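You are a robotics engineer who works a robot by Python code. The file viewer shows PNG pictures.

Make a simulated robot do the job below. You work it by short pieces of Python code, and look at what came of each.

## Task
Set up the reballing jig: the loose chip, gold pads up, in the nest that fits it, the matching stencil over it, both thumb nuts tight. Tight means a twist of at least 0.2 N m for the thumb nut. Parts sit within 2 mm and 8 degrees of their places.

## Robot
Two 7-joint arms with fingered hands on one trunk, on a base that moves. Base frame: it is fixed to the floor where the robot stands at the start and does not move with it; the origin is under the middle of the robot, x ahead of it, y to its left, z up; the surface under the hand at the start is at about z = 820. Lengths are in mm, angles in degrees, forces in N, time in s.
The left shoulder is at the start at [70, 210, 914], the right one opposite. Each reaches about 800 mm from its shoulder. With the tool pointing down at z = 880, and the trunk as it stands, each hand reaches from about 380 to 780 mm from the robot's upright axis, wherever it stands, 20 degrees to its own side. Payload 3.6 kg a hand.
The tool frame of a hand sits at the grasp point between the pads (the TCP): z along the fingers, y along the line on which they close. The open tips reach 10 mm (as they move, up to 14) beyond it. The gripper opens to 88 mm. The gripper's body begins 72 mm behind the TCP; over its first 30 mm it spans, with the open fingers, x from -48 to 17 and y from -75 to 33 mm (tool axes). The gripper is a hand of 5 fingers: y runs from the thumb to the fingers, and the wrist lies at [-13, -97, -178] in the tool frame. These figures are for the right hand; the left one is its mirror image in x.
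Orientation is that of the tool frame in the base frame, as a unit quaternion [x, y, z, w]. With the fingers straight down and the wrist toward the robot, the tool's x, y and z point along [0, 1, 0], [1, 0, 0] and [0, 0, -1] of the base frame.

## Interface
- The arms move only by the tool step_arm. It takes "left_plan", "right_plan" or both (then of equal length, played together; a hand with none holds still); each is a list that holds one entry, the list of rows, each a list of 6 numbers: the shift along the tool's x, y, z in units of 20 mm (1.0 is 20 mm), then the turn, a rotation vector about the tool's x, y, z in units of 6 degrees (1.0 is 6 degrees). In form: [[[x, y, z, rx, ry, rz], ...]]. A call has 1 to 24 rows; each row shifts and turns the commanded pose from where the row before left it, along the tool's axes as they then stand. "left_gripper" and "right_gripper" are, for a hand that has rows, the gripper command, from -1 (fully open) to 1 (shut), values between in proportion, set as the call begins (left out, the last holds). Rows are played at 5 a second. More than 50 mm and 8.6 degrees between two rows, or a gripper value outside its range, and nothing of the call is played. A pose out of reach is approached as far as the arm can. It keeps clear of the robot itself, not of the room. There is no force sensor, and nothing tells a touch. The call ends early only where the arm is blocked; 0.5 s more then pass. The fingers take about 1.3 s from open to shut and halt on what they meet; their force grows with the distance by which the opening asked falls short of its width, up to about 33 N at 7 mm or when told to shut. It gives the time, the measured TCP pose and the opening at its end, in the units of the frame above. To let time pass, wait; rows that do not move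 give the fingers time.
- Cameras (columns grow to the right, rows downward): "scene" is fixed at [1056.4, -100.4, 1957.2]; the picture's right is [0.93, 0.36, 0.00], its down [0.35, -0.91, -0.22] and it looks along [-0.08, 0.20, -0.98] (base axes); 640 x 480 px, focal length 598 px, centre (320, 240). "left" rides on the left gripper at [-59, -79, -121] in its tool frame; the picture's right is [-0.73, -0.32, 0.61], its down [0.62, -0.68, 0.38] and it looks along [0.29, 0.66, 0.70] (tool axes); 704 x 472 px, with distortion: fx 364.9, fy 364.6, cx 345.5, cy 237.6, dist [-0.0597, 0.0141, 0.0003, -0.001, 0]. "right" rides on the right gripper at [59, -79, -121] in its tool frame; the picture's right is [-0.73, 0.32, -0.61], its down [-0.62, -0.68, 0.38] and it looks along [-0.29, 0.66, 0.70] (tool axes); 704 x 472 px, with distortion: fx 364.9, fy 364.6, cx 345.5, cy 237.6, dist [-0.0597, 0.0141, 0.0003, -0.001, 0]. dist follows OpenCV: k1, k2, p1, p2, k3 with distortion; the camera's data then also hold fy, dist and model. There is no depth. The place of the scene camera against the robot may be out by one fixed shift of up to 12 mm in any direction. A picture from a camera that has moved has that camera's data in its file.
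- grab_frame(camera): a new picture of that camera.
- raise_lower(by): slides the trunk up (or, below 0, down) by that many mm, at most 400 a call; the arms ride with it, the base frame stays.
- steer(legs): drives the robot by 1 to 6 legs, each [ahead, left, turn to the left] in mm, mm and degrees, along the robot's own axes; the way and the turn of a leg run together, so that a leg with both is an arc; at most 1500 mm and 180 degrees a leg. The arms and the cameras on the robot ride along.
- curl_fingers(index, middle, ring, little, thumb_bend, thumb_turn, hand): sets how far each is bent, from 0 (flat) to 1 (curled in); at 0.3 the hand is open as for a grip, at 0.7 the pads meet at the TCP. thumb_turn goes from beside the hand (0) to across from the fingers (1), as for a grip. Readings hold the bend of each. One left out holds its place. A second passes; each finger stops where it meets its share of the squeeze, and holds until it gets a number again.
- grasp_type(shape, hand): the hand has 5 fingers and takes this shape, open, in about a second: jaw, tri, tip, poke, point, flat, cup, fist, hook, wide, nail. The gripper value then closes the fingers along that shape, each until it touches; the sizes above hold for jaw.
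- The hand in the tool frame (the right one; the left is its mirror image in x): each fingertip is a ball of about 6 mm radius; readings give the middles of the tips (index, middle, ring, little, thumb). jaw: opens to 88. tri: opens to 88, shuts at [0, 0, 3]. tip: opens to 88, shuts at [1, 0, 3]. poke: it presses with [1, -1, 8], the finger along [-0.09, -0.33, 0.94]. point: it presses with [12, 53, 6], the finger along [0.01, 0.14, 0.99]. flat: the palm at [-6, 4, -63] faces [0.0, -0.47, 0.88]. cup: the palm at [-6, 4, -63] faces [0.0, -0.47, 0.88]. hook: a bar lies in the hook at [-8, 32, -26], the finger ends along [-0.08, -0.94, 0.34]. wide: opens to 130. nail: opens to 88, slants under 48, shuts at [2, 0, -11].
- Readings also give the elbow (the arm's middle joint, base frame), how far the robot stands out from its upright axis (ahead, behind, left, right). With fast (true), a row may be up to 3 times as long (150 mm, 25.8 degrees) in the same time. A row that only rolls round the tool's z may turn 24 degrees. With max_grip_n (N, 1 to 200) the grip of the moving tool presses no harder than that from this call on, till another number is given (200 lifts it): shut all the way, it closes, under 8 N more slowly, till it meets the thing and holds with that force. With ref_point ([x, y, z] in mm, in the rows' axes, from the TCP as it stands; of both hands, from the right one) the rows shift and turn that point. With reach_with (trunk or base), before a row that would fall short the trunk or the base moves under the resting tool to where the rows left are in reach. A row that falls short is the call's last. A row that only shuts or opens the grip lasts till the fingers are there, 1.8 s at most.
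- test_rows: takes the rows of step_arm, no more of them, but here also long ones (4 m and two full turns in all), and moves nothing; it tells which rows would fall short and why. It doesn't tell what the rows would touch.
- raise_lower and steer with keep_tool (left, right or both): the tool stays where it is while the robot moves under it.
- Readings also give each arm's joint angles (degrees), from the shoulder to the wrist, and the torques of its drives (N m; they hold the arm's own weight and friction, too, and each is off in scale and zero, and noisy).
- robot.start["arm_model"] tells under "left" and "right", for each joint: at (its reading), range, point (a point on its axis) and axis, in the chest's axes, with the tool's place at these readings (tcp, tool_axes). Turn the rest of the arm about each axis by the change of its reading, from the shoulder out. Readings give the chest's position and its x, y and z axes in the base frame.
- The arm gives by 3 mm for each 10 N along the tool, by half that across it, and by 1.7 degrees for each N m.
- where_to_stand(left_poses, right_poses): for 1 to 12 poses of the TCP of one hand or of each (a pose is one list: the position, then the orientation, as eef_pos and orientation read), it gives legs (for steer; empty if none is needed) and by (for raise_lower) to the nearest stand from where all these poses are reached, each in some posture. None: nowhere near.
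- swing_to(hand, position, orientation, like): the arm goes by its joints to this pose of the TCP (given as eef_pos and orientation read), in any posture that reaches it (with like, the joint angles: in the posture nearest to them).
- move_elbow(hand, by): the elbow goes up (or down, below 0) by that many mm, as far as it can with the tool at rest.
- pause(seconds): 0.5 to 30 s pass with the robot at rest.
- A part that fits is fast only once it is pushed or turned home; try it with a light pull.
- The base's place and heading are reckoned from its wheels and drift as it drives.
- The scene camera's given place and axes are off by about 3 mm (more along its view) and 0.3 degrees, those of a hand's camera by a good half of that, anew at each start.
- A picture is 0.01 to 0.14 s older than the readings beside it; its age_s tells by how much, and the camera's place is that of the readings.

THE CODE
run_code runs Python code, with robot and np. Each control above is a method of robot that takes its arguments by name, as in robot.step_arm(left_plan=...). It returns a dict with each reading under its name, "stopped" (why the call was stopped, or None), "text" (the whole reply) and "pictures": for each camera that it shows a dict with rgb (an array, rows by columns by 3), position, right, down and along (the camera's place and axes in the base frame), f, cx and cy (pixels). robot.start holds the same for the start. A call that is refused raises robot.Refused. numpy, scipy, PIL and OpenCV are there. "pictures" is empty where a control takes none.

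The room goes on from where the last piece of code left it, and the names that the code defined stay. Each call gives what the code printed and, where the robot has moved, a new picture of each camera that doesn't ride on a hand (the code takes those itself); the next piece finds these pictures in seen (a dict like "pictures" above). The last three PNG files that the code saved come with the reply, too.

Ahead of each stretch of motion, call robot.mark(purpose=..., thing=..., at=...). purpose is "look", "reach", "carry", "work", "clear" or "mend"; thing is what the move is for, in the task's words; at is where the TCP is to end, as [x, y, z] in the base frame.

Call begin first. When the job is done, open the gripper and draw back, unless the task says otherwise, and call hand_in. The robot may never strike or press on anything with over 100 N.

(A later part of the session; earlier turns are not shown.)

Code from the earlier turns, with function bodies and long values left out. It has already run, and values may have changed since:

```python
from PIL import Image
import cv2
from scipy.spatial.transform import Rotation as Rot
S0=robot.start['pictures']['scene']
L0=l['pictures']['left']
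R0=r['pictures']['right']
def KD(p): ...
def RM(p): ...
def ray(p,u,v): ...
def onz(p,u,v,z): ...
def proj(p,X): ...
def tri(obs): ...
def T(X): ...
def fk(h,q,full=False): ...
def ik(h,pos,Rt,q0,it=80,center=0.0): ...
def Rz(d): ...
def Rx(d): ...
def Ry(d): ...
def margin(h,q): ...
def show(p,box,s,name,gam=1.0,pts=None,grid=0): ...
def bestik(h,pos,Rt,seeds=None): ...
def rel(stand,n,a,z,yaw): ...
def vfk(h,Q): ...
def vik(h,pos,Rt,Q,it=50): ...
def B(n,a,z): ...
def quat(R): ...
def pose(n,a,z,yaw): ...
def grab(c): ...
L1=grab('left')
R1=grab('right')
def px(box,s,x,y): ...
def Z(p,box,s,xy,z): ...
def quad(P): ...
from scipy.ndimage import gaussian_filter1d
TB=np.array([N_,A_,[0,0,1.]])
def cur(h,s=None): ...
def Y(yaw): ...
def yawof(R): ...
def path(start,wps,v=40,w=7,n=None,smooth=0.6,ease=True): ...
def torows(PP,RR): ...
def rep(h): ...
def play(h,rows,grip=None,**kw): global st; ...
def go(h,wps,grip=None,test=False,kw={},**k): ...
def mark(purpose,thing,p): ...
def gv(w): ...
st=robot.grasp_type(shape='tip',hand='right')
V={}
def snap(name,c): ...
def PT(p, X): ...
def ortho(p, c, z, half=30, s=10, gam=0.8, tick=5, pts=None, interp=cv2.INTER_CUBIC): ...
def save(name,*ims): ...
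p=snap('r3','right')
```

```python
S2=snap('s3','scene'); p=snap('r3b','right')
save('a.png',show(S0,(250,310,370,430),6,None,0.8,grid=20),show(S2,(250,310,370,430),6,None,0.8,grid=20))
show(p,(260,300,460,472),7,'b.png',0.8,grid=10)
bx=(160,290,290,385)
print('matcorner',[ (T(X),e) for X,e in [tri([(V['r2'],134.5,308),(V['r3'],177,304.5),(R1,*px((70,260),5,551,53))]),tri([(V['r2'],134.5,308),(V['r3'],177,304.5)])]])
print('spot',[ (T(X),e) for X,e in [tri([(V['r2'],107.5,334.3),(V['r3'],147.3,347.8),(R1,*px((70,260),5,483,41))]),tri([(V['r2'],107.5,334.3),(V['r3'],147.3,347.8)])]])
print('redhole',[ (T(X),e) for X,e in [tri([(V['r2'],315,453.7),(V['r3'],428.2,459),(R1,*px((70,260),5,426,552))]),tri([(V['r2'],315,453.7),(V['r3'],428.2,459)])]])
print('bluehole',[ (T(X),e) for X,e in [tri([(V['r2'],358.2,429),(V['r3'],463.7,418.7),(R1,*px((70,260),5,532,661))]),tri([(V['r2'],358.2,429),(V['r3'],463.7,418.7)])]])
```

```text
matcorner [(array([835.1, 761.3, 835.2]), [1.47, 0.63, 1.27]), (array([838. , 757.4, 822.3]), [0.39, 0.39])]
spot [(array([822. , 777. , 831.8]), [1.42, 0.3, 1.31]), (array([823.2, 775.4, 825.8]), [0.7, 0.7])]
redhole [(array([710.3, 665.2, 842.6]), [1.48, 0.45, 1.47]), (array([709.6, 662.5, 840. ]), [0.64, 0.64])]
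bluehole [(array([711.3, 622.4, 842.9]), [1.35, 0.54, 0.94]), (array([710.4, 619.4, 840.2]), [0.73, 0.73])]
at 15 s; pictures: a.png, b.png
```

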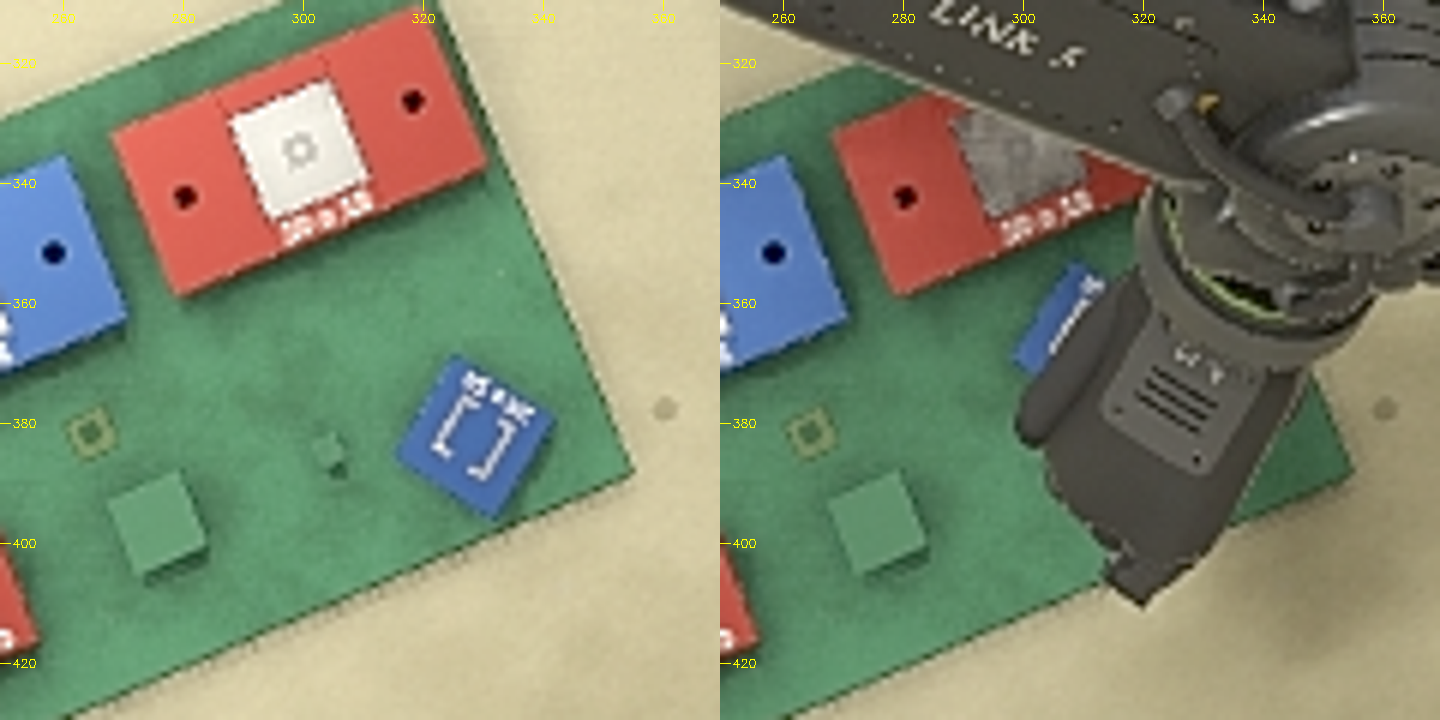

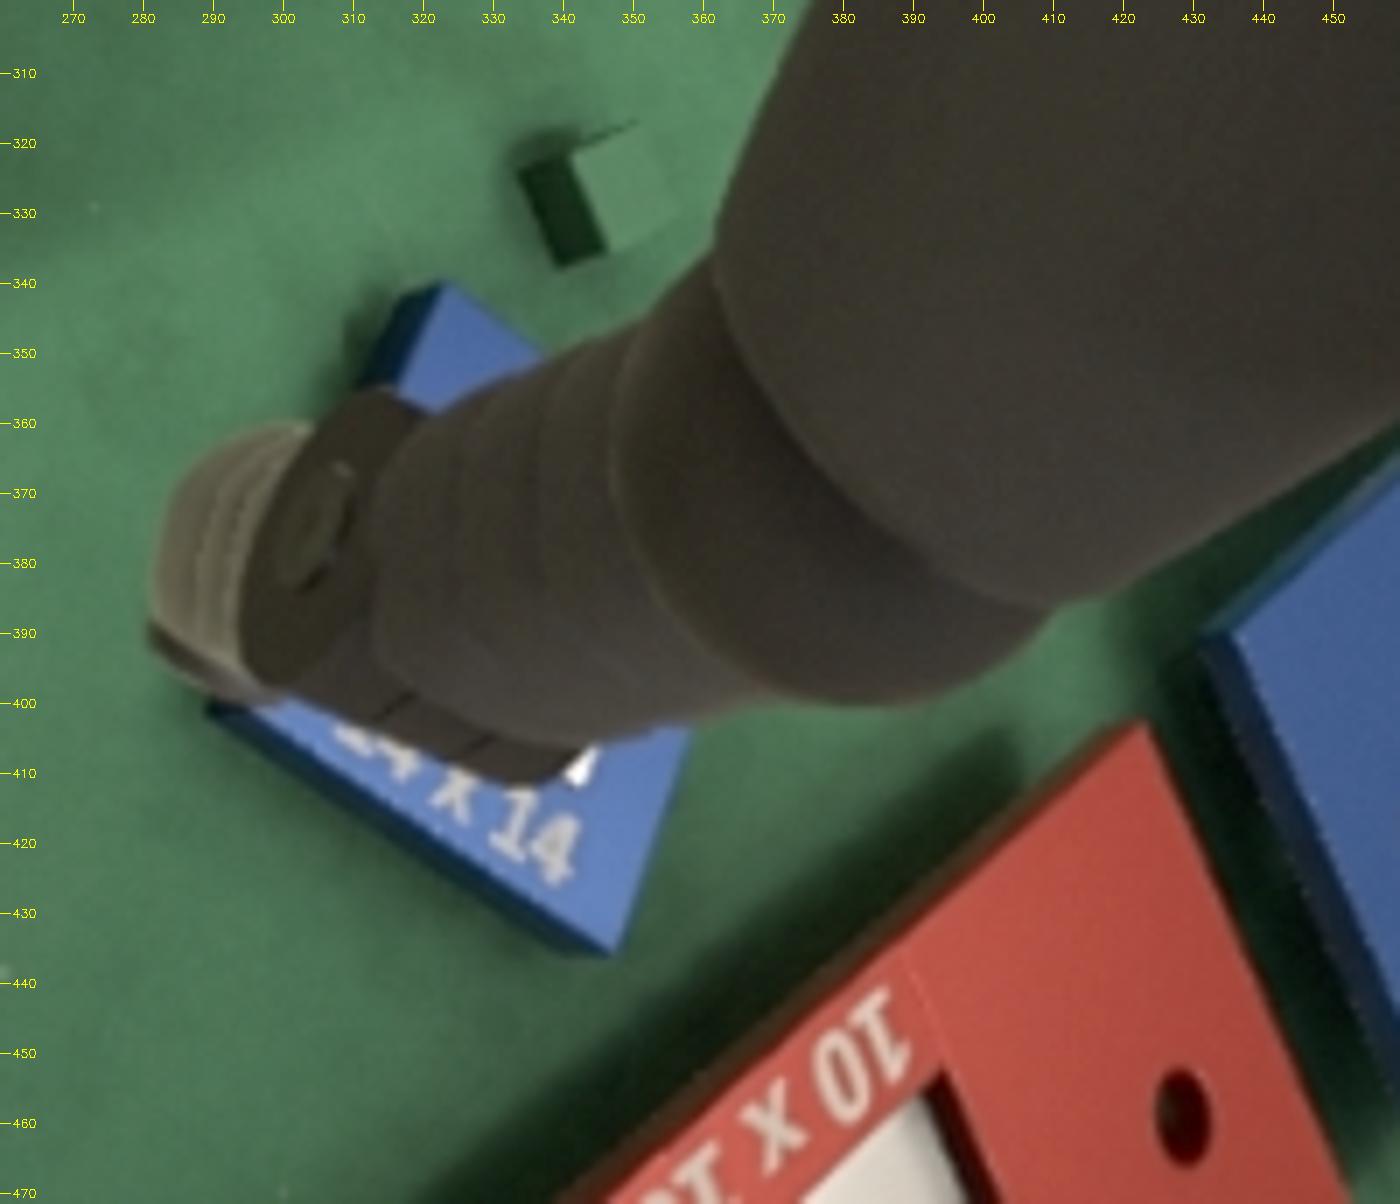

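```python
p=V['r3b']; bx=(260,300)
for z in (824,828,832):
    P=Z(p,bx,7,[(446,281),(614,955),(555,360),(696,725),(395,395),(258,708)],z)
    d=lambda i,j:(np.round(np.linalg.norm(P[i]-P[j]),2),np.round(np.degrees(np.arctan2(*(P[j]-P[i])[1::-1])),1))
    print(z,'centre',(P[0]+P[1])/2,'diag',d(0,1),d(0,1)[0]/2**.5,'edges',d(0,2),d(1,3),d(0,4),d(1,5))
    for dz in (5,6,7,8):
        print('   ',dz,(PT(p,P[0]-[0,0,dz])[0]+.5-bx)*7,(PT(p,P[1]-[0,0,dz])[0]+.5-bx)*7)
for z in (824,828,832):
    print(z);quad(Z(V['r2'],(160,290),10,[(473,97),(836,433),(508,837),(108,479)],z))
for z in (836,840,844):
    P=Z(V['r2'],(0,0),2,[(717,858.5),(833.5,793)],z);print(z,P,np.linalg.norm(P[0]-P[1]))
# fingertips projected
def tipsT(h,s=None):
    s=s or st; pp,R=cur(h,s); return pp+np.array(s[h+'_fingertips'])@R.T
def ballpts(p,c,r=6,n=16):
    o=T(p['position']);d=c-o;d/=np.linalg.norm(d);e1=np.cross(d,[0,0,1.]);e1/=np.linalg.norm(e1);e2=np.cross(d,e1)
    a=np.linspace(0,2*np.pi,n,endpoint=False)
    return PT(p,c+r*(np.cos(a)[:,None]*e1+np.sin(a)[:,None]*e2))
tp=tipsT('right')
show(p,(260,200,420,430),5,'a.png',0.7,pts=np.vstack([ballpts(p,tp[0]),ballpts(p,tp[4])]),grid=20)
```

```text
824 centre [767.9 692.5 824. ] diag (np.float64(52.78), np.float64(170.2)) 37.32109591102598 edges (np.float64(12.27), np.float64(-143.1)) (np.float64(19.04), np.float64(-55.6)) (np.float64(10.77), np.float64(125.8)) (np.float64(36.67), np.float64(34.7))
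    5 [412.4 292.2] [575.3 955.1]
    6 [405.8 294.4] [567.8 955.1]
    7 [399.3 296.6] [560.2 955.1]
    8 [392.8 298.7] [552.8 955.1]
828 centre [768.8 695.3 828. ] diag (np.float64(51.58), np.float64(170.2)) 36.472567773602115 edges (np.float64(11.99), np.float64(-143.1)) (np.float64(18.6), np.float64(-55.6)) (np.float64(10.52), np.float64(125.8)) (np.float64(35.84), np.float64(34.7))
    5 [411.6 292.5] [574.4 955.1]
    6 [404.9 294.7] [566.7 955.1]
    7 [398.2 296.9] [559.  955.1]
    8 [391.6 299.1] [551.4 955.1]
832 centre [769.7 698.1 832. ] diag (np.float64(50.38), np.float64(170.2)) 35.62403963617827 edges (np.float64(11.71), np.float64(-143.1)) (np.float64(18.17), np.float64(-55.6)) (np.float64(10.28), np.float64(125.8)) (np.float64(35.0), np.float64(34.7))
    5 [410.8 292.7] [573.5 955.1]
    6 [403.9 295. ] [565.6 955.1]
    7 [397.1 297.3] [557.8 955.1]
    8 [390.3 299.6] [550.  955.1]
824
 centre [810.7 713.  824. ] sides [37.2 37.2 36.8 36.9] dirs [-143.5  126.4   36.   -53. ]
828
 centre [810.2 714.5 828. ] sides [36.6 36.7 36.3 36.3] dirs [-143.5  126.4   36.   -53. ]
832
 centre [809.8 716.  832. ] sides [36.1 36.1 35.7 35.8] dirs [-143.5  126.4   36.   -53. ]
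836 [[710.  615.7 836. ]
 [710.7 538.5 836. ]] 77.2417300770484
840 [[711.1 618.8 840. ]
 [711.8 542.8 840. ]] 76.02436632484898
844 [[712.2 621.9 844. ]
 [712.9 547.1 844. ]] 74.80700257264968
at 15 s; pictures: a.png
```

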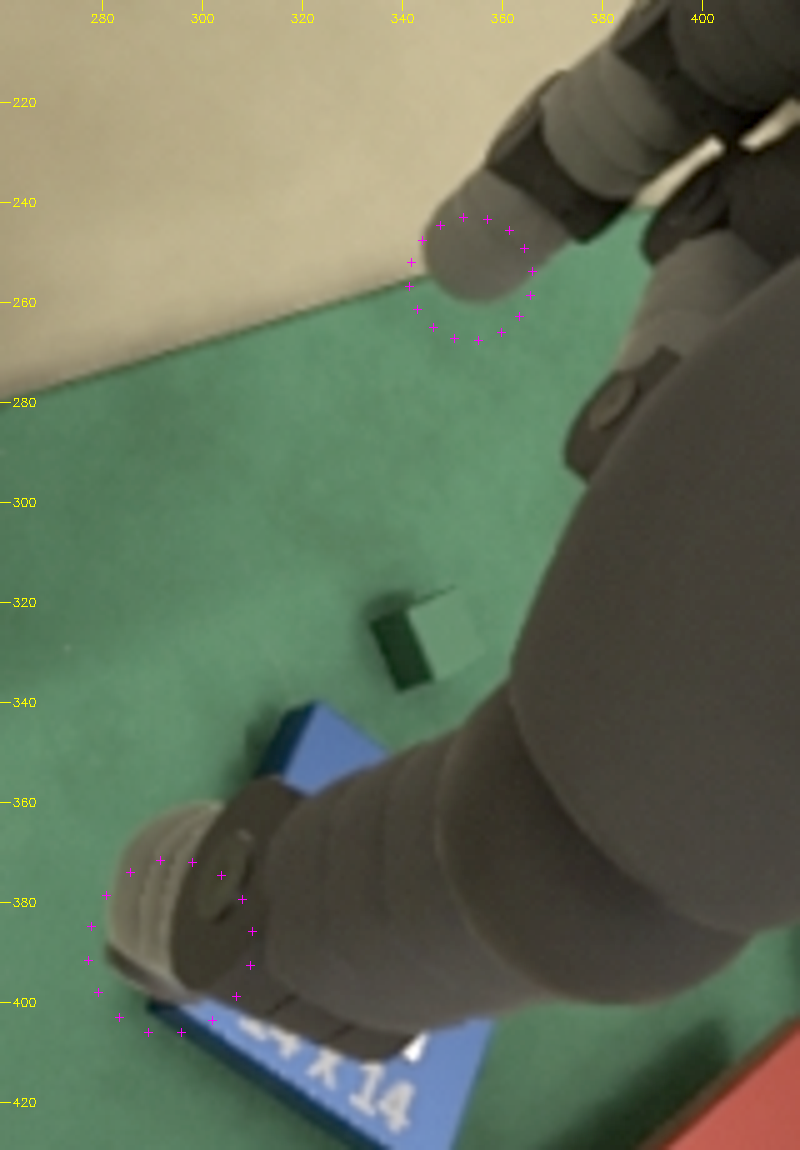

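```python
from scipy.ndimage import map_coordinates
from scipy.optimize import least_squares
for nm,p_,c in (('S0',S0,'scene'),('R0',R0,'right'),('L0',L0,'left'),('R1',R1,'right'),('L1',L1,'left')): p_['cam']=c; V[nm]=p_
def blob(p,u,v,r=6,dark=True):
    g=p['rgb'].astype(float).sum(2)
    for _ in range(3):
        x0,y0=int(round(u)),int(round(v)); w=g[y0-r:y0+r+1,x0-r:x0+r+1]
        if not dark: w=-w
        yy,xx=np.mgrid[y0-r:y0+r+1,x0-r:x0+r+1]
        bg=np.median(np.r_[w[0],w[-1],w[:,0],w[:,-1]]); lo=w.min()
        m=np.clip(((bg-w)/(bg-lo)-0.3)/0.4,0,1)*(((xx-u)**2+(yy-v)**2)<r*r)
        u,v=(m*xx).sum()/m.sum(),(m*yy).sum()/m.sum()
    return (u,v)
def edgepts(p,a,b,w=2.5,t0=0.1,t1=0.9,n=None):
    a=np.array(a,float);b=np.array(b,float);L=np.linalg.norm(b-a);d=(b-a)/L;nr=np.array([-d[1],d[0]])
    img=p['rgb'].astype(float); out=[]; s=np.arange(-w-1,w+1.01,0.25)
    for t in np.linspace(t0,t1,n or max(4,int(L*(t1-t0)/2))):
        c=a+(b-a)*t
        prof=0
        for k in (-1,0,1):
            q=c+k*d+s[:,None]*nr
            prof=prof+np.stack([map_coordinates(img[...,ch],[q[:,1],q[:,0]],order=1,mode='nearest') for ch in range(3)],1)
        gr=np.linalg.norm(gaussian_filter1d(prof,2.5,axis=0,order=1,mode='nearest'),axis=1); gr[:4]=0;gr[-4:]=0
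        i=gr.argmax()
        if 4<i<len(s)-5:
            o=0.5*(gr[i-1]-gr[i+1])/(gr[i-1]-2*gr[i]+gr[i+1]); out.append(c+(s[i]+o*.25)*nr)
    return np.array(out)
def fitline(P):
    for _ in range(3):
        c=P.mean(0);d=np.linalg.svd(P-c)[2][0];nr=np.array([-d[1],d[0]]);e=(P-c)@nr
        k=np.abs(e)<max(0.25,2.5*np.median(np.abs(e))*1.48)
        if k.sum()>=3: P=P[k]
    return nr,nr@c
def corner(p,c,e1,e2,w=2.5):
    n1,d1=fitline(edgepts(p,c,e1,w,0.15,1));n2,d2=fitline(edgepts(p,c,e2,w,0.15,1))
    return tuple(np.linalg.solve(np.array([n1,n2]),[d1,d2]))
OB={}
def ob(name,view,uv,sig=0.4): OB.setdefault(name,{})[view]=(float(uv[0]),float(uv[1]),sig)
r1=lambda x,y:px((70,260),5,x,y); s0=lambda x,y:px((190,280),6,x,y); h2=lambda x,y:px((0,0),2,x,y); r0=lambda x,y:px((220,0),8,x,y)
for nm,d in {'bh1':{'R1':r1(532,661),'r2':h2(717,858),'r3':h2(928,838),'S0':s0(413,433),'R0':r0(451,262)},
 'bh2':{'R1':r1(707,850),'r2':h2(833,793),'S0':s0(181,529),'R0':r0(537,579)},
 'rh1':{'R1':r1(426,552),'r2':h2(631,908),'r3':h2(857,919),'S0':s0(545,376),'R0':r0(404,95)},
 'rh2':{'R1':r1(242,351),'S0':s0(773,281)},
 'spot':{'R1':r1(483,41),'r2':h2(216,669),'r3':h2(296,696),'S0':s0(1025,588),'L1':(650.5,141)}}.items():
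    for v,uv in d.items():
        r_={'r2':7,'r3':10}.get(v,4)+(4 if nm=='spot' and v in('r2','r3') else 0)
        ob(nm,v,blob(V[v],*uv,r=r_),0.3 if nm!='spot' else 0.5)
ob('mFL','R1',corner(R1,r1(551,53),r1(400,160),r1(620,130)))
ob('mFL','r2',corner(V['r2'],h2(268,616),h2(380,598),h2(285,720)))
ob('mFL','r3',corner(V['r3'],h2(354,610),h2(480,573),h2(395,730)))
ob('mFL','S0',corner(S0,s0(997,652),s0(880,703),s0(950,545),1.5))
ob('mFL','L1',corner(L1,(656.5,126.5),(680,113),(675,147)))
ob('mNR','R1',corner(R1,r1(617,1034),r1(500,910),r1(665,975)))
ob('mNR','S0',corner(S0,s0(78,415),s0(200,364),s0(104,480),1.5))
ob('mNR','R0',r0(286,652),0.6)
ob('mNR','r2',h2(868,874),0.7)
ob('mNL','R1',corner(R1,r1(35,420),r1(100,375),r1(150,540)))
ob('mNL','S0',corner(S0,s0(775,127),s0(650,180),s0(797,178),1.5))
ob('mFR','R1',r1(1010,572),0.6);ob('mFR','S0',s0(277,961),0.5);ob('mFR','r2',h2(759,540),0.7);ob('mFR','R0',r0(1050,870),0.6)
ob('rsFR','r2',corner(V['r2'],h2(640,821),h2(560,855),h2(665,900)));ob('rsFR','r3',corner(V['r3'],h2(847,806),h2(790,852),h2(880,885)));ob('rsFR','R1',corner(R1,r1(536,517),r1(470,445),r1(460,588)));ob('rsFR','S0',s0(541,475),0.5)
ob('bsNL','r2',h2(711,943),0.7);ob('bsNL','r3',h2(944,939),0.7);ob('bsNL','R1',corner(R1,r1(419,701),r1(500,786),r1(490,635)));ob('bsNL','S0',s0(426,336),0.5)
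ob('bsNR','r2',h2(868,838),0.6);ob('bsNR','R1',corner(R1,r1(672,965),r1(600,890),r1(740,882)));ob('bsNR','S0',s0(108,464),0.5)
ob('bsFL','r3',px((260,300),7,1226,631),0.5);ob('bsFL','R1',corner(R1,r1(572,559),r1(640,630),r1(500,626)));ob('bsFL','S0',s0(487,494),0.5)
for k,(x,y) in enumerate([(473,97),(836,433),(508,837),(108,479)]): ob('n0%d'%k,'r2',px((160,290),10,x,y),0.4)
for k,(x,y) in zip((0,1,2,3),[(640,153),(613,258),(498,235),(527,129)]): ob('n0%d'%k,'R1',r1(x,y),0.5)
for k,(x,y) in zip((0,1,2,3),[(853,700),(756,632),(815,535),(916,598)]): ob('n0%d'%k,'S0',s0(x,y),0.5)
ob('ped1','r2',px((160,290),10,1017,458),0.4);ob('ped1','r3',px((260,300),7,571,156),0.4)
ob('ped2','r2',px((160,290),10,1046,571),0.4);ob('ped2','r3',px((260,300),7,609,250),0.4)
ob('ped3','r2',px((160,290),10,1002,588),0.5);ob('ped3','r3',px((260,300),7,561,268),0.5)
l1=lambda x,y:px((400,310),5,x,y); sb=lambda x,y:px((330,140),5,x,y); l0=lambda x,y:px((150,0),5,x,y)
ob('nut1','L1',blob(L1,*l1(493,139),r=4));ob('nut1','S0',blob(S0,*sb(664,412),r=3))
ob('nut2','L1',blob(L1,*l1(145,500),r=4));ob('nut2','S0',blob(S0,*sb(892,131),r=3))
ob('jFL','L1',l1(784,353));ob('jFL','S0',sb(466,290));ob('jFR','L1',l1(1339,218));ob('jFR','S0',sb(176,402));ob('jNL','L1',l1(922,715));ob('jNL','S0',sb(384,103))
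ob('jFR','L0',l0(560,522),0.6);ob('jNL','L0',l0(313,740),0.6);ob('jFL','L0',l0(395,568),0.6);ob('mNL','L0',l0(965,193),0.6)
ob('spot2','L1',blob(L1,*l1(326,257),r=3),0.5);ob('spot2','S0',blob(S0,*sb(783,329),r=2),0.5)
CAMT={'right':(np.array([59,-79,-121.]),None),'left':(np.array([-59,-79,-121.]),None)}
CAL={'right':np.zeros(6),'left':np.zeros(6),'scene':np.zeros(6)}
def adj(p,c6,pre=None):
    R=RM(p); q=dict(p)
    pos=np.array(p['position'])+R.T@c6[:3]; R=Rot.from_rotvec(np.radians(c6[3:])).as_matrix().T@R
    if pre is not None:
        Q=Rot.from_rotvec(np.radians(pre[3:6])).as_matrix(); piv=pre[6:9]
        pos=Q@(pos-piv)+piv+pre[:3]; R=R@Q.T
    q['position']=pos;q['right'],q['down'],q['along']=R;return q
TIPOB=[('r3',0,(355.8,248.3),1.5),('r3',4,(297.5,380),2.5)]
DIST=[('bh1','bh2',76,0.3),('rh1','rh2',76,0.3)]
def bundle(verbose=True,sp=0.4,sr=0.07):
    names=[k for k in OB if len(OB[k])>=2]; views=sorted({v for k in names for v in OB[k]})
    X0=np.array([tri([(V[v],u,w) for v,(u,w,s) in OB[k].items()])[0] for k in names])
    nv=len(views); byv={v:[(i,OB[k][v]) for i,k in enumerate(names) if v in OB[k]] for v in views}
    def cams(x):
        cal={'right':x[:6],'left':x[6:12],'scene':x[12:18]}; out={}
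        for j,v in enumerate(views):
            p=V[v]; q=adj(p,cal[p['cam']]); e=x[24+6*j:30+6*j]
            if p['cam']!='scene': q=adj(q,np.zeros(6),np.r_[e,np.array(p['position'])+150*np.array(p['along'])])
            if v in('R0','L0'): q=adj(q,np.zeros(6),np.r_[x[18:24],0,0,0])
            out[v]=q
        return cal,out
    def res(x,det=False):
        cal,cs=cams(x); X=x[24+6*nv:].reshape(-1,3); r=[];dd={}
        for v in views:
            idx=[i for i,_ in byv[v]];o=np.array([o for _,o in byv[v]]);e=proj(cs[v],X[idx])-o[:,:2]
            r.append((e/o[:,2:]).ravel()); dd[v]=dict(zip([names[i] for i in idx],np.round(e,1).tolist()))
        for v,i,uv,s in TIPOB:
            p=V[v]; e=PT(adj(p,cal[p['cam']]),tipsT(p['cam'],p['st'])[i])[0]-uv; r.append(e/s); dd['tip',v,i]=e
        for a,b,d,s in DIST: r.append([(np.linalg.norm(X[names.index(a)]-X[names.index(b)])-d)/s])
        r+= [x[:6]/[2,2,2.5,.2,.2,.2],x[6:12]/[2,2,2.5,.2,.2,.2],x[12:18]/[8,8,10,.35,.35,.35],x[18:24]/[8,8,1,.1,.1,.6],(x[24:24+6*nv].reshape(-1,6)/[sp,sp,sp,sr,sr,sr]).ravel()]
        return dd if det else np.concatenate(r)
    s=least_squares(res,np.r_[np.zeros(24+6*nv),X0.ravel()],loss='soft_l1',f_scale=2,max_nfev=30)
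    cal,cs=cams(s.x); CAL.update({k:v.copy() for k,v in cal.items()})
    sd=np.sqrt(np.diag(np.linalg.inv(s.jac.T@s.jac)))
    XX={k:T(x) for k,x in zip(names,s.x[24+6*nv:].reshape(-1,3))}
    if verbose:
        print('cost',s.cost)
        for i,k in enumerate(('right','left','scene','stand')): print(k,np.round(s.x[6*i:6*i+6],2).tolist(),'sd',np.round(sd[6*i:6*i+6],2).tolist())
        for k in XX: print(k,XX[k],end='; ')
        print()
        for v,d in res(s.x,True).items():
            if isinstance(d,dict): d={k:e for k,e in d.items() if max(map(abs,e))>0.8}
            if len(d): print(v,d)
    return XX,cs
XX,CS=bundle()
```

```text
cost 29.658816216724784
right [-1.21, 2.08, -1.52, -0.25, -0.03, -0.14] sd [0.66, 0.7, 1.36, 0.13, 0.1, 0.14]
left [0.31, 1.13, -3.0, -0.1, 0.2, -0.08] sd [1.62, 1.61, 1.77, 0.16, 0.16, 0.15]
scene [-2.62, 0.84, -1.14, 0.04, 0.06, 0.69] sd [4.73, 4.96, 2.69, 0.25, 0.23, 0.17]
stand [-3.33, 4.0, -0.06, -0.0, -0.01, -0.33] sd [2.16, 3.85, 0.93, 0.1, 0.08, 0.21]
bh1 [706.4 619.6 837.6]; bh2 [707.3 543.6 837.8]; rh1 [705.5 663.1 837.6]; rh2 [704.8 739.1 838.2]; spot [821.  776.4 818.1]; mFL [835.3 760.9 821.6]; mNR [661.3 522.5 823.7]; mNL [658.8 758.3 823.4]; mFR [836.  525.4 824.9]; rsFR [732.7 649.8 838.2]; bsNL [680.4 633.  837.7]; bsNR [680.9 527.2 835.5]; bsFL [733.3 633.5 836.7]; n00 [830.8 715.5 832.7]; n01 [801.8 694.7 834. ]; n02 [780.7 722.3 830.7]; n03 [809.6 743.5 830.9]; ped1 [797.2 680.5 832.6]; ped2 [788.8 679.5 831.4]; ped3 [788.6 680.5 825.7]; nut1 [ 621.9 1073.1  833.2]; nut2 [ 551.4 1205.6  832.8]; jFL [ 548.6 1021.3  835.3]; jFR [546.8 898.5 835.7]; jNL [ 466.3 1022.9  835.1]; spot2 [ 607.1 1135.1  820.2]; 
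r2 {'mNR': [0.2, 1.0]}
('tip', 'r3', 0) [0.5 1. ]
('tip', 'r3', 4) [-0.1 -0.5]
at 15 s; pictures: none, as the robot has not moved
```

```python
def C(v):
    p=V[v] if isinstance(v,str) else v
    return adj(p,CAL[p['cam']])
p=C('r3b');bx=(260,300)
for z in (828,830,832):
    P=Z(p,bx,7,[(446,281),(614,955),(571,156),(609,250),(1143,718)],z); print(z,(P[0]+P[1])/2,np.linalg.norm(P[0]-P[1])/2**.5,P[2:4])
print(Z(p,bx,7,[(1143,718),(850,945)],838))
nc=(P[0]+P[1])/2
mark('reach','the 14 x 14 nest',(767,697,862))
st=robot.grasp_type(shape='nail',hand='right'); rep('right')
go('right',[((767,697,862),Y(-54.5))],grip=gv(45),v=15)
p=snap('r4','right');tp=tipsT('right')
show(C(p),(220,180,480,440),5,'a.png',0.7,pts=np.vstack([ballpts(C(p),tp[0]),ballpts(C(p),tp[4])]),grid=20)
```

```text
828 [766.3 698.2 828. ] 36.38452017452973 [[796.5 677.1 828. ]
 [788.  677.1 828. ]]
830 [766.8 699.6 830. ] 35.96099474852017 [[796.6 678.7 830. ]
 [788.2 678.7 830. ]]
832 [767.2 701.  832. ] 35.53746932251071 [[796.7 680.3 832. ]
 [788.4 680.3 832. ]]
[[732.6 649.8 838. ]
 [734.3 689.1 838. ]]
right t 15.6 stopped None pos [807.9 718.2 878.5] yaw -52.7 zaxis [  0.2  -0.  -57.3] w 76.2 
  q [98.5, 19.6, -134.6, 64.9, 79.8, -70.7, 119.3] tau [16.46, 0.12, 3.28, -2.24, -0.38, -0.21, 0.0] 
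  tips [[-0.7, 48.2, 1.9], [-6.8, -3.5, -38.7], [-21.6, -5.8, -46.7], [-30.5, -5.9, -51.9], [-0.1, -49.9, 1.1]] elbow [ 550.6  617.2 1205. ]
right t 17.3 stopped None pos [766.  696.5 862.4] yaw -54.8 zaxis [  0.    0.2 -57.3] w 44.9 
  q [100.6, 25.3, -136.3, 79.1, 75.3, -71.8, 129.9] tau [15.69, 0.1, 3.45, -1.39, -0.33, -0.27, -0.04] 
  tips [[1.4, 29.0, -11.1], [-7.0, -2.4, -39.7], [-21.1, -6.1, -46.3], [-30.5, -7.6, -51.9], [0.3, -29.0, -12.9]] elbow [ 546.   580.8 1210.2]
at 17 s; pictures: scene, a.png
```

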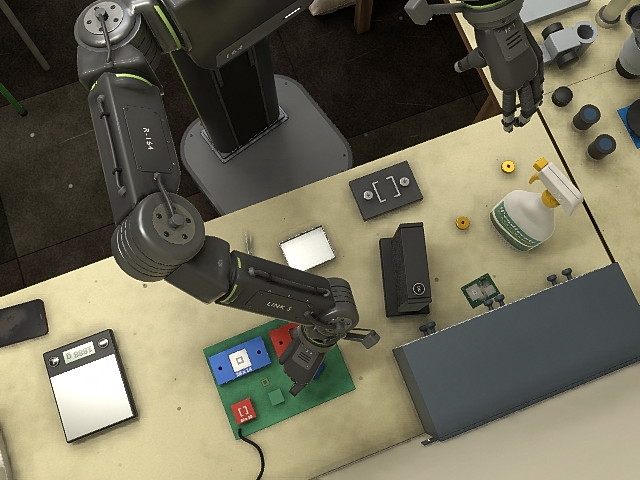

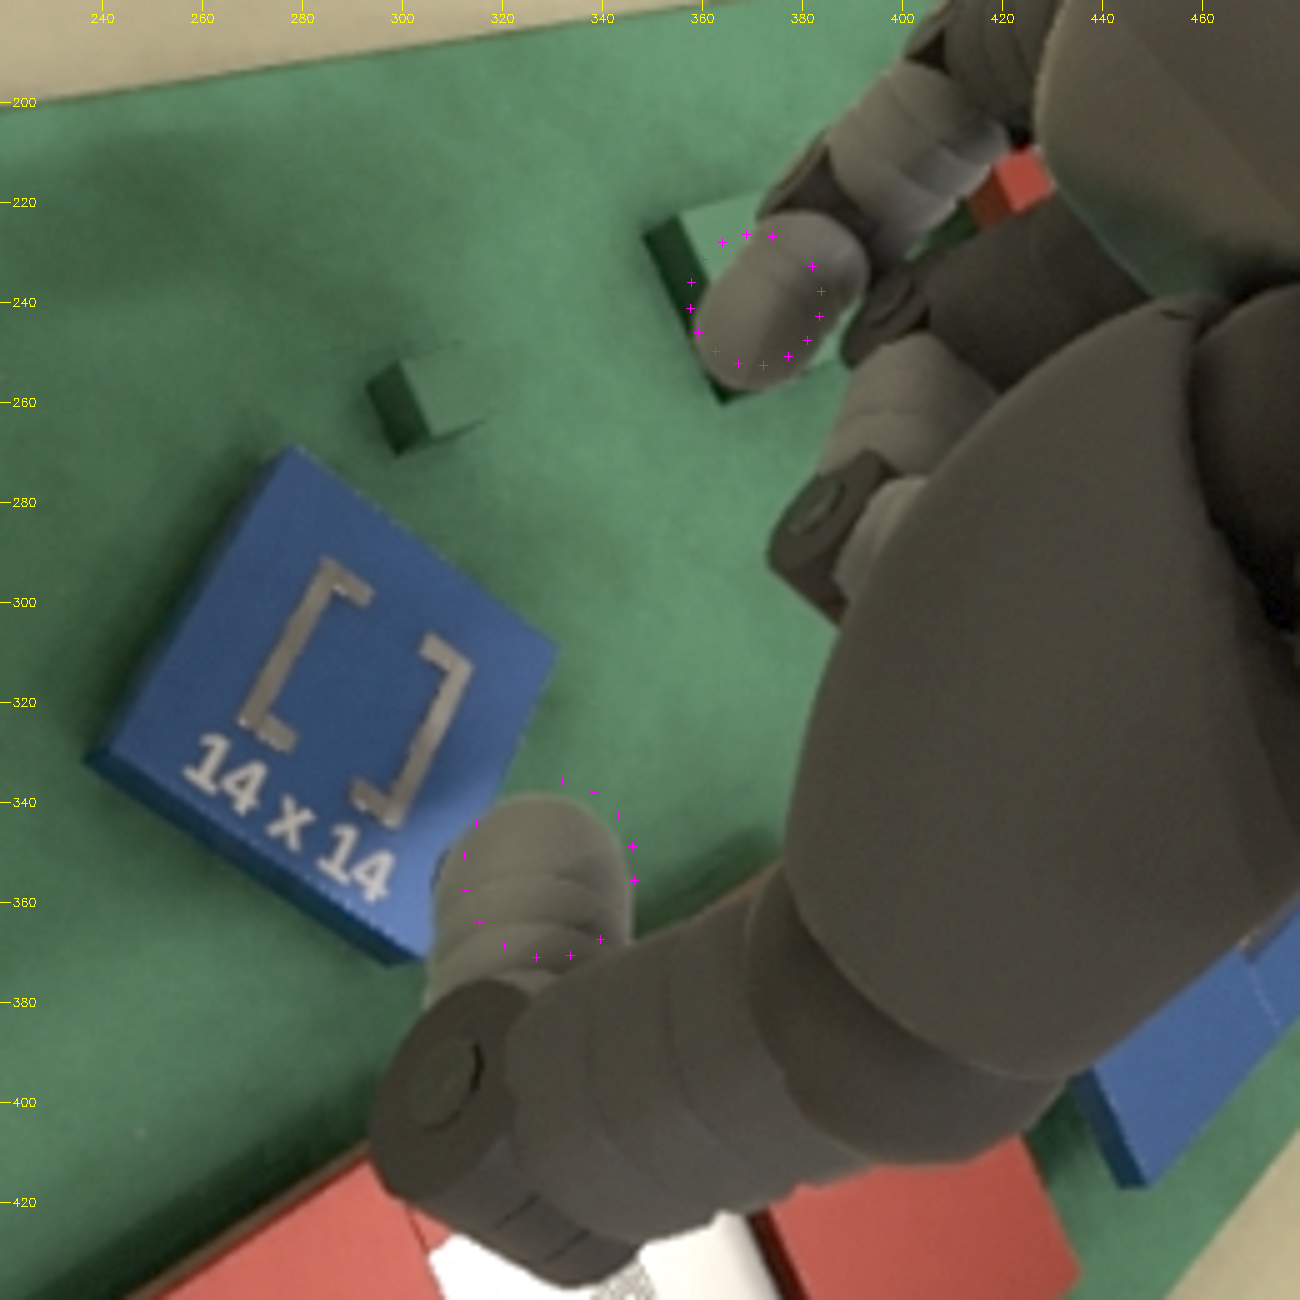

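```python
q4=lambda x,y:px((220,180),5,x,y); p=V['r4']
show(p,(0,0,704,472),2,'b.png',0.8,grid=50)
c0=corner(p,q4(293,443),q4(540,637),q4(115,735));c1=corner(p,q4(559,650),q4(330,472),q4(505,775));c3=corner(p,q4(105,749),q4(280,462),q4(400,945))
print(c0,c1,c3)
for k,uv in (('n10',c0),('n11',c1),('n13',c3)): ob(k,'r4',uv)
ob('n10','r3',px((260,300),7,446,281))
ob('ped1','r4',q4(396,360));ob('ped2','r4',q4(429,437));ob('ped3','r4',q4(399,455),.5)
ob('bsFL','r4',q4(1073,1075),1.0); ob('bsNL','r4',q4(1148,1187),100)
def intool(p,u,v,axis,val):
    pp,R=cur(p['cam'],p['st']); o,d=ray(p,u,v); o=R.T@(TB@o-pp); d=R.T@(TB@d); return o+d*(val-o[axis])/d[axis]
pc=C(p)
for nm,uv,xs in (('thumb IP',q4(440,1082),(7,9)),('thumb tipc',q4(535,885),(0,)),('thumb low',q4(372,1120),(0,8)),('thumb back',q4(570,1288),(0,4)),('idx tipc',q4(755,328),(1.4,)),('idx DIP',q4(795,180),(1,7))):
    print(nm,[intool(pc,*uv,0,x) for x in xs])
for z in (828,830,832):
    P=np.array([T(onz(pc,*c,z)) for c in (c0,c1,c3)]);print(z,(P[1]+P[2])/2,np.linalg.norm(P[1]-P[0]),np.linalg.norm(P[2]-P[0]),np.degrees(np.arctan2(*(P[0]-P[2])[1::-1])),np.degrees(np.arctan2(*(P[1]-P[0])[1::-1]))+90)
```

```text
(np.float64(278.07742988941084), np.float64(267.5822063698737)) (np.float64(331.5780984053991), np.float64(309.36543987855833)) (np.float64(240.8976857636483), np.float64(329.45255528199414))
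thumb IP [array([  7. , -48.9, -22.6]), array([  9. , -50.2, -26.4])]
thumb tipc [array([  0. , -29.9, -11.3])]
thumb low [array([  0. , -46.6,  -2.2]), array([  8. , -51.5, -18.4])]
thumb back [array([  0. , -57.5, -31.9]), array([  4. , -59.2, -38. ])]
idx tipc [array([  1.4,  24.3, -13.1])]
idx DIP [array([ 1. , 48.1, -8.5]), array([  7. ,  34.4, -20.2])]
828 [766.  699.7 828. ] 36.7913069622941 37.04648577731299 -54.725596074060505 -55.35130414816737
830 [766. 701. 830.] 36.316981352218065 36.568870318163604 -54.7255960740604 -55.351304148167486
832 [766.  702.2 832. ] 35.842655742141936 36.09125485901412 -54.72559607406019 -55.351304148167515
at 17 s; pictures: b.png
```

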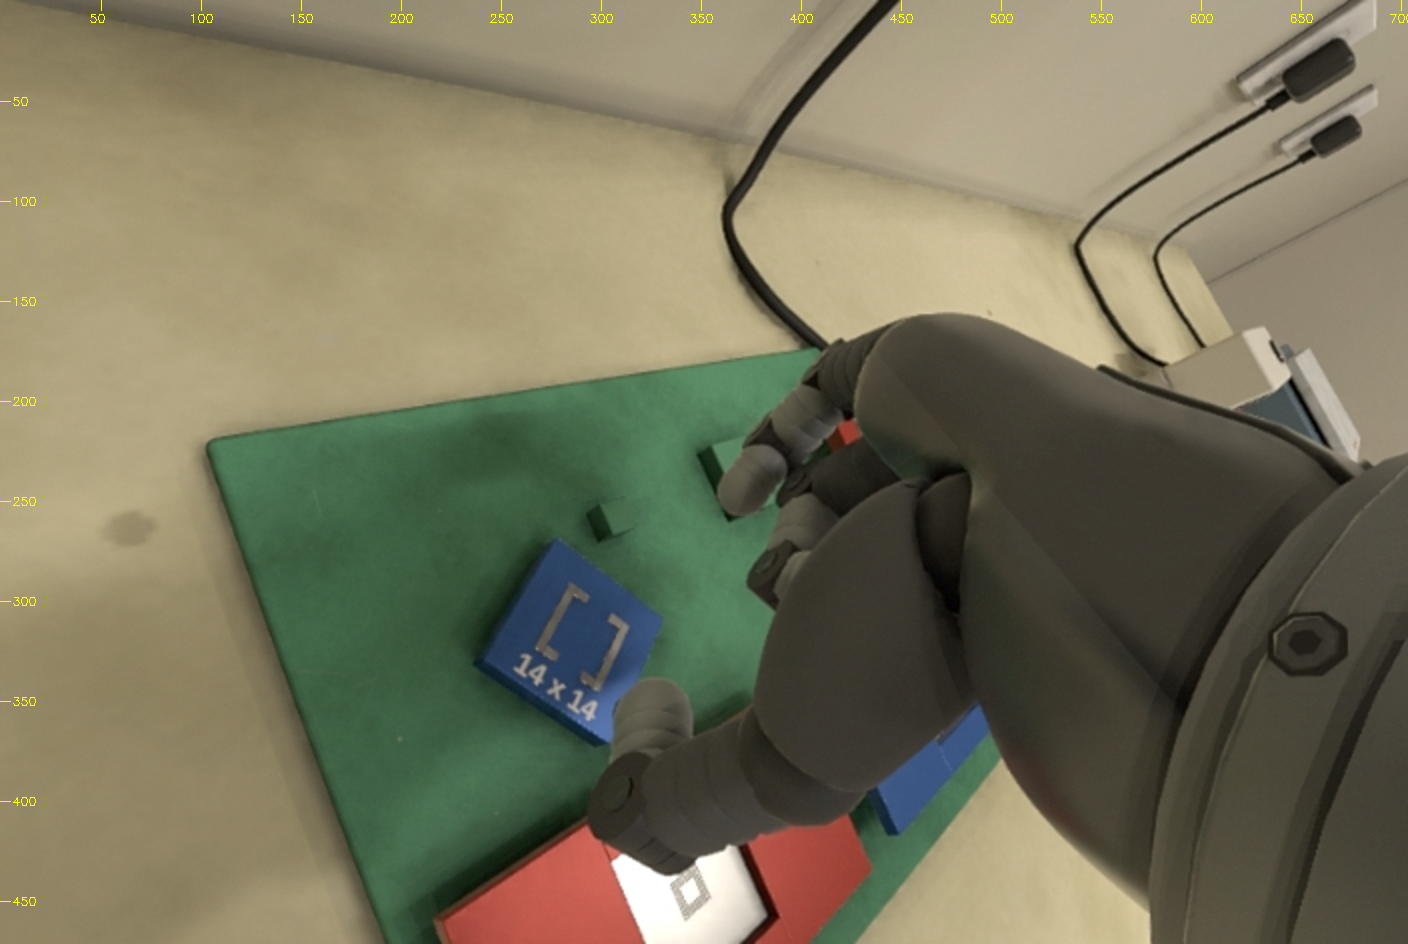

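```python
p=V['r4']
ob('mFL','r4',corner(p,h2(205,441),h2(330,423),h2(240,545)))
ob('spot','r4',blob(p,*h2(130,528),r=18),0.6)
ob('rsFR','r4',corner(p,h2(845,812),h2(790,836),h2(868,860)),0.8)
del OB['bsFL']['r4'],OB['bsNL']['r4'],OB['rsFR']['r4']
DIST+= [('n00','n01',36,.4),('n01','n02',36,.4),('n02','n03',36,.4),('n03','n00',36,.4)]
TIPOB+=[('r4',0,q4(755,328),3),('r4',4,q4(535,885),2.5)]
XX,CS=bundle()
pc=C('r4')
for z in (828,830,832):
    P=np.array([T(onz(pc,*c,z)) for c in (c0,c1,c3)]);print(z,(P[1]+P[2])/2,np.linalg.norm(P[1]-P[0]),np.linalg.norm(P[2]-P[0]))
    print('   ped',Z(pc,(220,180),5,[(396,360),(429,437)],z+1)[:,:2],'bottom px',[(PT(pc,P[2]-[0,0,dz])[0]+.5-(220,180))*5 for dz in (6,7,8)])
print([intool(C('r3'),305,375,0,x) for x in (7,9)])
for z in (837,839): print(Z(pc,(0,0),2,[(435,918),(585,818)],z))
```

```text
cost 41.784921592575316
right [-0.93, 1.21, -1.7, -0.33, -0.04, -0.11] sd [0.56, 0.63, 1.3, 0.13, 0.1, 0.14]
left [-0.14, 1.03, -3.09, -0.08, 0.18, -0.05] sd [1.61, 1.57, 1.75, 0.15, 0.15, 0.14]
scene [-2.4, 0.22, -2.14, 0.03, 0.07, 0.74] sd [4.73, 4.92, 2.54, 0.25, 0.23, 0.17]
stand [-3.73, 4.57, -0.06, -0.01, -0.02, -0.36] sd [2.08, 3.84, 0.93, 0.1, 0.08, 0.21]
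bh1 [706.3 619.8 837.6]; bh2 [707.1 543.8 837.9]; rh1 [705.4 663.4 837.6]; rh2 [704.9 739.4 838.4]; spot [821.3 776.6 817.3]; mFL [835.6 761.3 822.4]; mNR [661.  522.7 823.8]; mNL [658.8 758.7 823.8]; mFR [836.  525.4 824.9]; rsFR [732.6 650.  838.2]; bsNL [680.3 633.3 837.8]; bsNR [680.6 527.4 835.6]; bsFL [733.3 633.7 836.7]; n00 [831.3 715.4 831.7]; n01 [802.1 694.3 832.7]; n02 [780.7 722.8 831.4]; n03 [809.7 744.  831.6]; ped1 [797.3 680.2 831.7]; ped2 [788.7 679.  830.1]; ped3 [788.6 680.1 824.9]; nut1 [ 622.2 1073.7  833.5]; nut2 [ 551.8 1206.4  833. ]; jFL [ 548.8 1021.8  835.8]; jFR [547.  899.  836.2]; jNL [ 466.6 1023.5  835.7]; spot2 [ 607.4 1135.8  820.5]; n10 [792.5 695.6 830.8]; 
r2 {'mNR': [0.2, 0.9]}
('tip', 'r3', 0) [-0.   2.2]
('tip', 'r3', 4) [-0.5  1.1]
('tip', 'r4', 0) [-0.4 -4.2]
('tip', 'r4', 4) [ 2.3 -1.6]
828 [766.5 699.3 828. ] 36.91247478255939 37.1558873508537
   ped [[797.1 679.4]
 [788.1 679.3]] bottom px [array([ 80.8, 762.6]), array([ 76.5, 764.6]), array([ 72.3, 766.7])]
830 [766.5 700.5 830. ] 36.438501633934635 36.67878867293028
   ped [[796.8 680.9]
 [787.9 680.9]] bottom px [array([ 80.4, 762.7]), array([ 76.2, 764.8]), array([ 71.9, 766.9])]
832 [766.5 701.8 832. ] 35.9645284853094 36.20168999500669
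   ped [[796.4 682.4]
 [787.6 682.4]] bottom px [array([ 80.1, 762.9]), array([ 75.8, 765. ]), array([ 71.5, 767.1])]
[array([  7. , -38.4, -15.5]), array([  9. , -39.9, -19.6])]
[[731.6 755.5 837. ]
 [731.9 721.2 837. ]]
[[732.  756.1 839. ]
 [732.4 722.2 839. ]]
at 17 s; pictures: none, as the robot has not moved
```

```python
mark('reach','the 14 x 14 nest',(764.6,700.5,833))
st=robot.grasp_type(shape='tip',hand='right')
go('right',[((764.6,700.5,843),Y(-55))],grip=gv(44),v=7)
p=snap('r5','right');tp=tipsT('right')
def sq(c,size,yaw,z=None):
    c=np.array(c,float); sz=np.broadcast_to(size,2); return np.array([c+Rz(yaw)@np.array([i*sz[0]/2,j*sz[1]/2,0]) for i,j in((1,1),(1,-1),(-1,-1),(-1,1))])
show(C(p),(220,200,460,440),5,'a.png',0.7,pts=np.vstack([ballpts(C(p),tp[0]),ballpts(C(p),tp[4],7),PT(C(p),sq((766.4,700.6,830),36,-55))]),grid=20)
```

```text
right t 19.9 stopped None pos [766.4 701.  843.3] yaw -55.2 zaxis [ -0.1   0.1 -57.3] w 41.8 
  q [97.7, 23.9, -135.9, 76.4, 74.9, -71.3, 130.8] tau [15.65, -0.17, 3.46, -1.67, -0.35, -0.3, 0.03] 
  tips [[-0.1, 27.9, 3.0], [-7.0, -2.4, -39.7], [-21.1, -6.1, -46.3], [-30.5, -7.6, -51.9], [-0.5, -29.4, 2.3]] elbow [ 551.7  590.8 1197.1]
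at 20 s; pictures: scene, a.png
```

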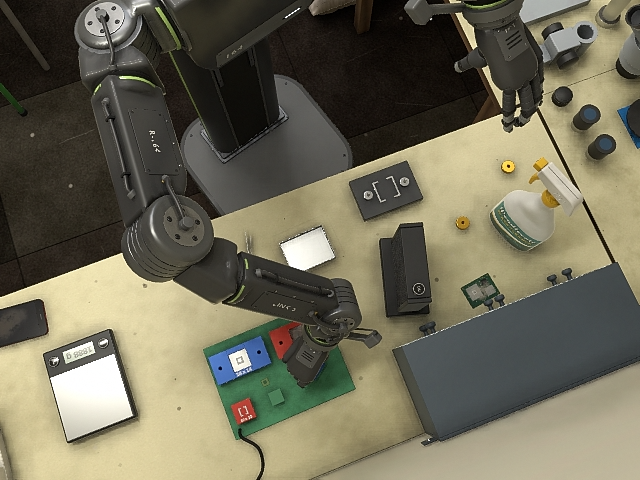

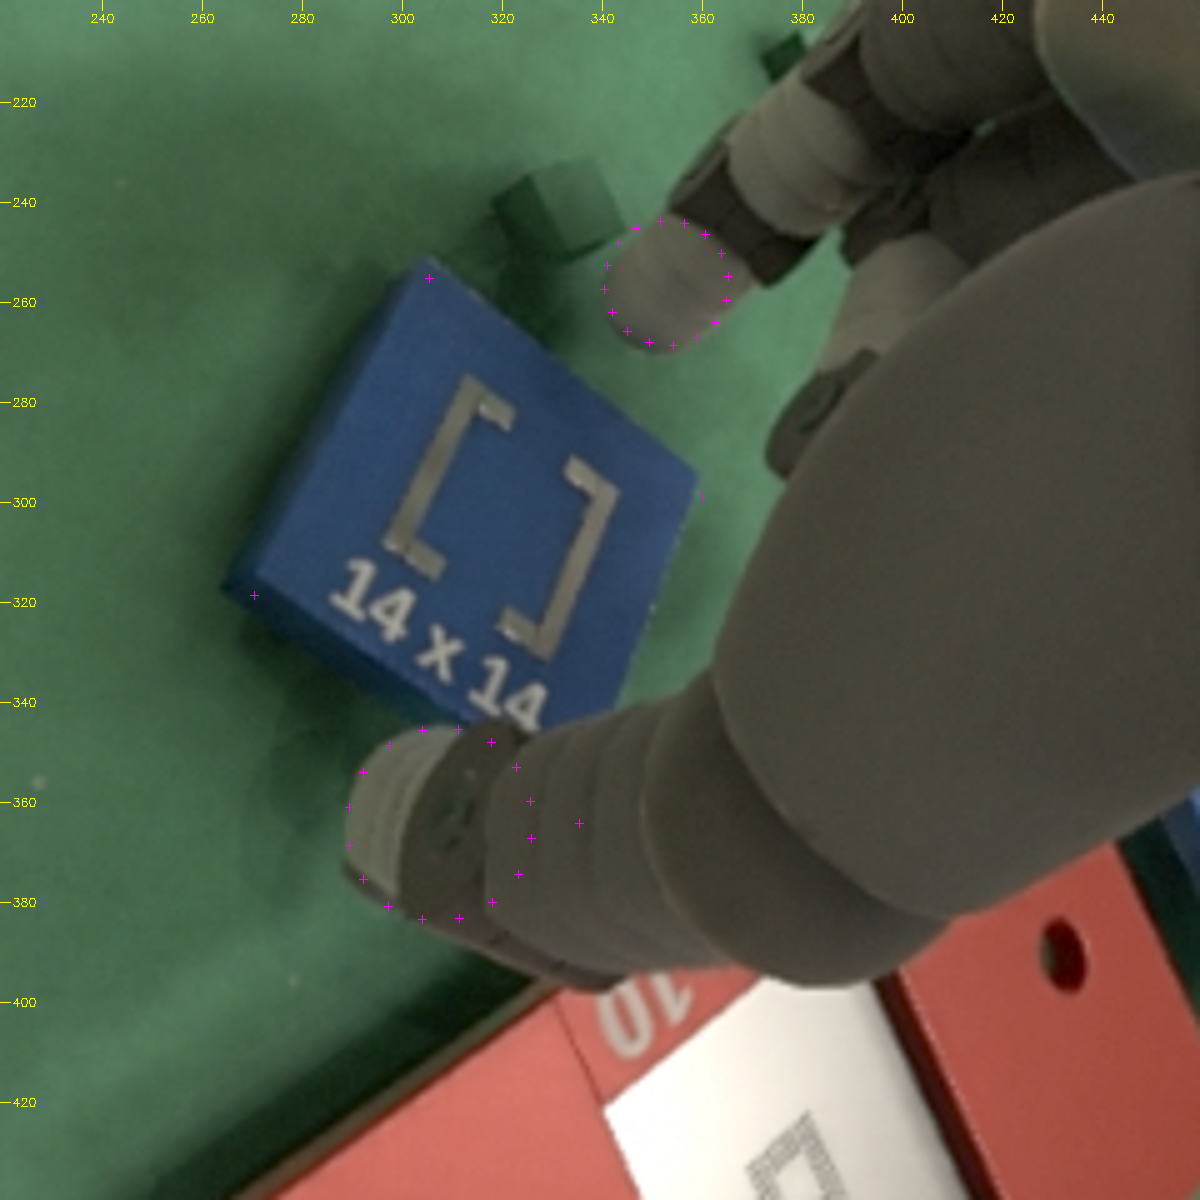

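```python
q5=lambda x,y:px((220,200),5,x,y); p=V['r5']
def toolcam(p):
    # camera in the tool frame (calibrated); the picture's pose is reading * fixed mount
    h=p['cam']; s=p['st']; pp=np.array(s[h+'_eef_pos']); R=Rot.from_quat(s[h+'_orientation']).as_matrix()
    return R.T@(np.array(p['position'])-pp), RM(p)@R
for v in ('r2','r3','r4','r5'): print(v,np.round(toolcam(V[v])[0],2).tolist(),np.round(toolcam(V[v])[1].ravel(),3).tolist())
cs_=[corner(p,q5(428,254),q5(680,457),q5(265,550)),corner(p,q5(700,474),q5(470,288),q5(625,690)),corner(p,q5(252,577),q5(412,283),q5(440,705))]
pc=C(p)
for z in (10,12,14,16):
    P=np.array([intool(pc,*c,2,z) for c in cs_]);print(z,(P[1]+P[2])/2,np.linalg.norm(P[1]-P[0]),np.linalg.norm(P[2]-P[0]),np.degrees(np.arctan2(*(P[0]-P[2])[1::-1])),np.degrees(np.arctan2(*(P[0]-P[1])[1::-1])))
    print('   ped',[intool(pc,*q5(x,y),2,z-1.5) for x,y in((527,180),(569,258),(622,228))])
print('stencil edge',[intool(pc,*q5(x,y),2,5.5) for x,y in((553,995),(290,1195))])
print('IP',intool(pc,*q5(445,815),0,8))
```

```text
r2 [57.31, -77.44, -121.92] [-0.727, 0.321, -0.607, -0.622, -0.683, 0.384, -0.291, 0.657, 0.696]
r3 [58.69, -77.42, -121.54] [-0.728, 0.321, -0.605, -0.621, -0.683, 0.385, -0.29, 0.656, 0.697]
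r4 [58.47, -79.63, -120.92] [-0.726, 0.324, -0.606, -0.624, -0.681, 0.383, -0.289, 0.656, 0.697]
r5 [59.03, -79.31, -120.66] [-0.726, 0.323, -0.607, -0.624, -0.682, 0.383, -0.29, 0.656, 0.696]
10 [ 2.1 -0.1 10. ] 35.68572619076377 35.789952665562296 89.04634664252148 0.24137681812357395
   ped [array([15.5, 31.3,  8.5]), array([ 8. , 27.1,  8.5]), array([ 4.3, 34.5,  8.5])]
12 [ 1.3  1.2 12. ] 36.23135453273462 36.337174611606954 89.04634664252147 0.24137681812356515
   ped [array([14.8, 33. , 10.5]), array([ 7.2, 28.8, 10.5]), array([ 3.4, 36.3, 10.5])]
14 [ 0.4  2.4 14. ] 36.77698287470549 36.884396557651606 89.04634664252148 0.2413768181236008
   ped [array([14.1, 34.7, 12.5]), array([ 6.4, 30.4, 12.5]), array([ 2.5, 38.1, 12.5])]
16 [-0.5  3.6 16. ] 37.32261121667635 37.43161850369627 89.04634664252147 0.2413768181236136
   ped [array([13.4, 36.5, 14.5]), array([ 5.6, 32.1, 14.5]), array([ 1.7, 39.9, 14.5])]
stencil edge [array([-17. , -34.5,   5.5]), array([ -2.8, -56.2,   5.5])]
IP [  8.  -36.2 -15.2]
at 20 s; pictures: none, as the robot has not moved
```

```python
print(st['pictures'].keys())
p2=snap('r5b','right')
for nm,q in (('r5',V['r5']),('r5b',p2),('r3',V['r3']),('r3b',V['r3b'])): print(nm,T(q['position']),np.round(q['along'],4).tolist(),q['age_s'])
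if 'right' in st['pictures']:
    q=dict(st['pictures']['right']);q['st']=st;q['cam']='right';print('own',T(q['position']),toolcam(q))
tr=robot.test_rows(right_plan=[[[0,0,0,0,0,0]]]); print(tr.keys()); print(tr['text'])
print([corner(p2,q5(428,254),q5(680,457),q5(265,550))],cs_[0])
q=robot.start['pictures']; print(q.keys())
for nm,s_ in (('R0',robot.start),('L0',robot.start)):
    V[nm]['st']=s_; print(nm,np.round(toolcam(V[nm])[0],2).tolist(),np.round(toolcam(V[nm])[1].ravel(),3).tolist())
```

```text
dict_keys([])
r5 [769.7 799.6 964.1] [-0.4299, -0.5732, -0.6976] 0.047
r5b [769.7 799.6 964.1] [-0.4299, -0.5732, -0.6976] 0.047
r3 [ 807.3  815.5 1000.3] [-0.4051, -0.5929, -0.696] 0.022
r3b [ 807.3  815.5 1000.3] [-0.4051, -0.5929, -0.696] 0.022
dict_keys(['stopped', 'text', 'every row is in reach', 'right fingertips at the last pose, as now bent (base frame)', 'pictures'])
every row is in reach
right fingertips at the last pose, as now bent (base frame): [[1028.0, -123.0, 840.0], [1028.0, -91.0, 883.0], [1015.0, -85.0, 889.0], [1007.0, -82.0, 895.0], [1041.0, -67.0, 840.0]]
[(np.float64(304.76095221751876), np.float64(249.94817608966326))] (np.float64(304.7768156681561), np.float64(249.99052078914534))
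dict_keys(['scene', 'right', 'left'])
R0 [59.4, -78.64, -120.48] [-0.726, 0.322, -0.608, -0.624, -0.679, 0.385, -0.289, 0.659, 0.694]
L0 [-58.8, -79.3, -122.1] [-0.726, -0.324, 0.607, 0.624, -0.682, 0.382, 0.29, 0.656, 0.697]
at 20 s; pictures: scene
```

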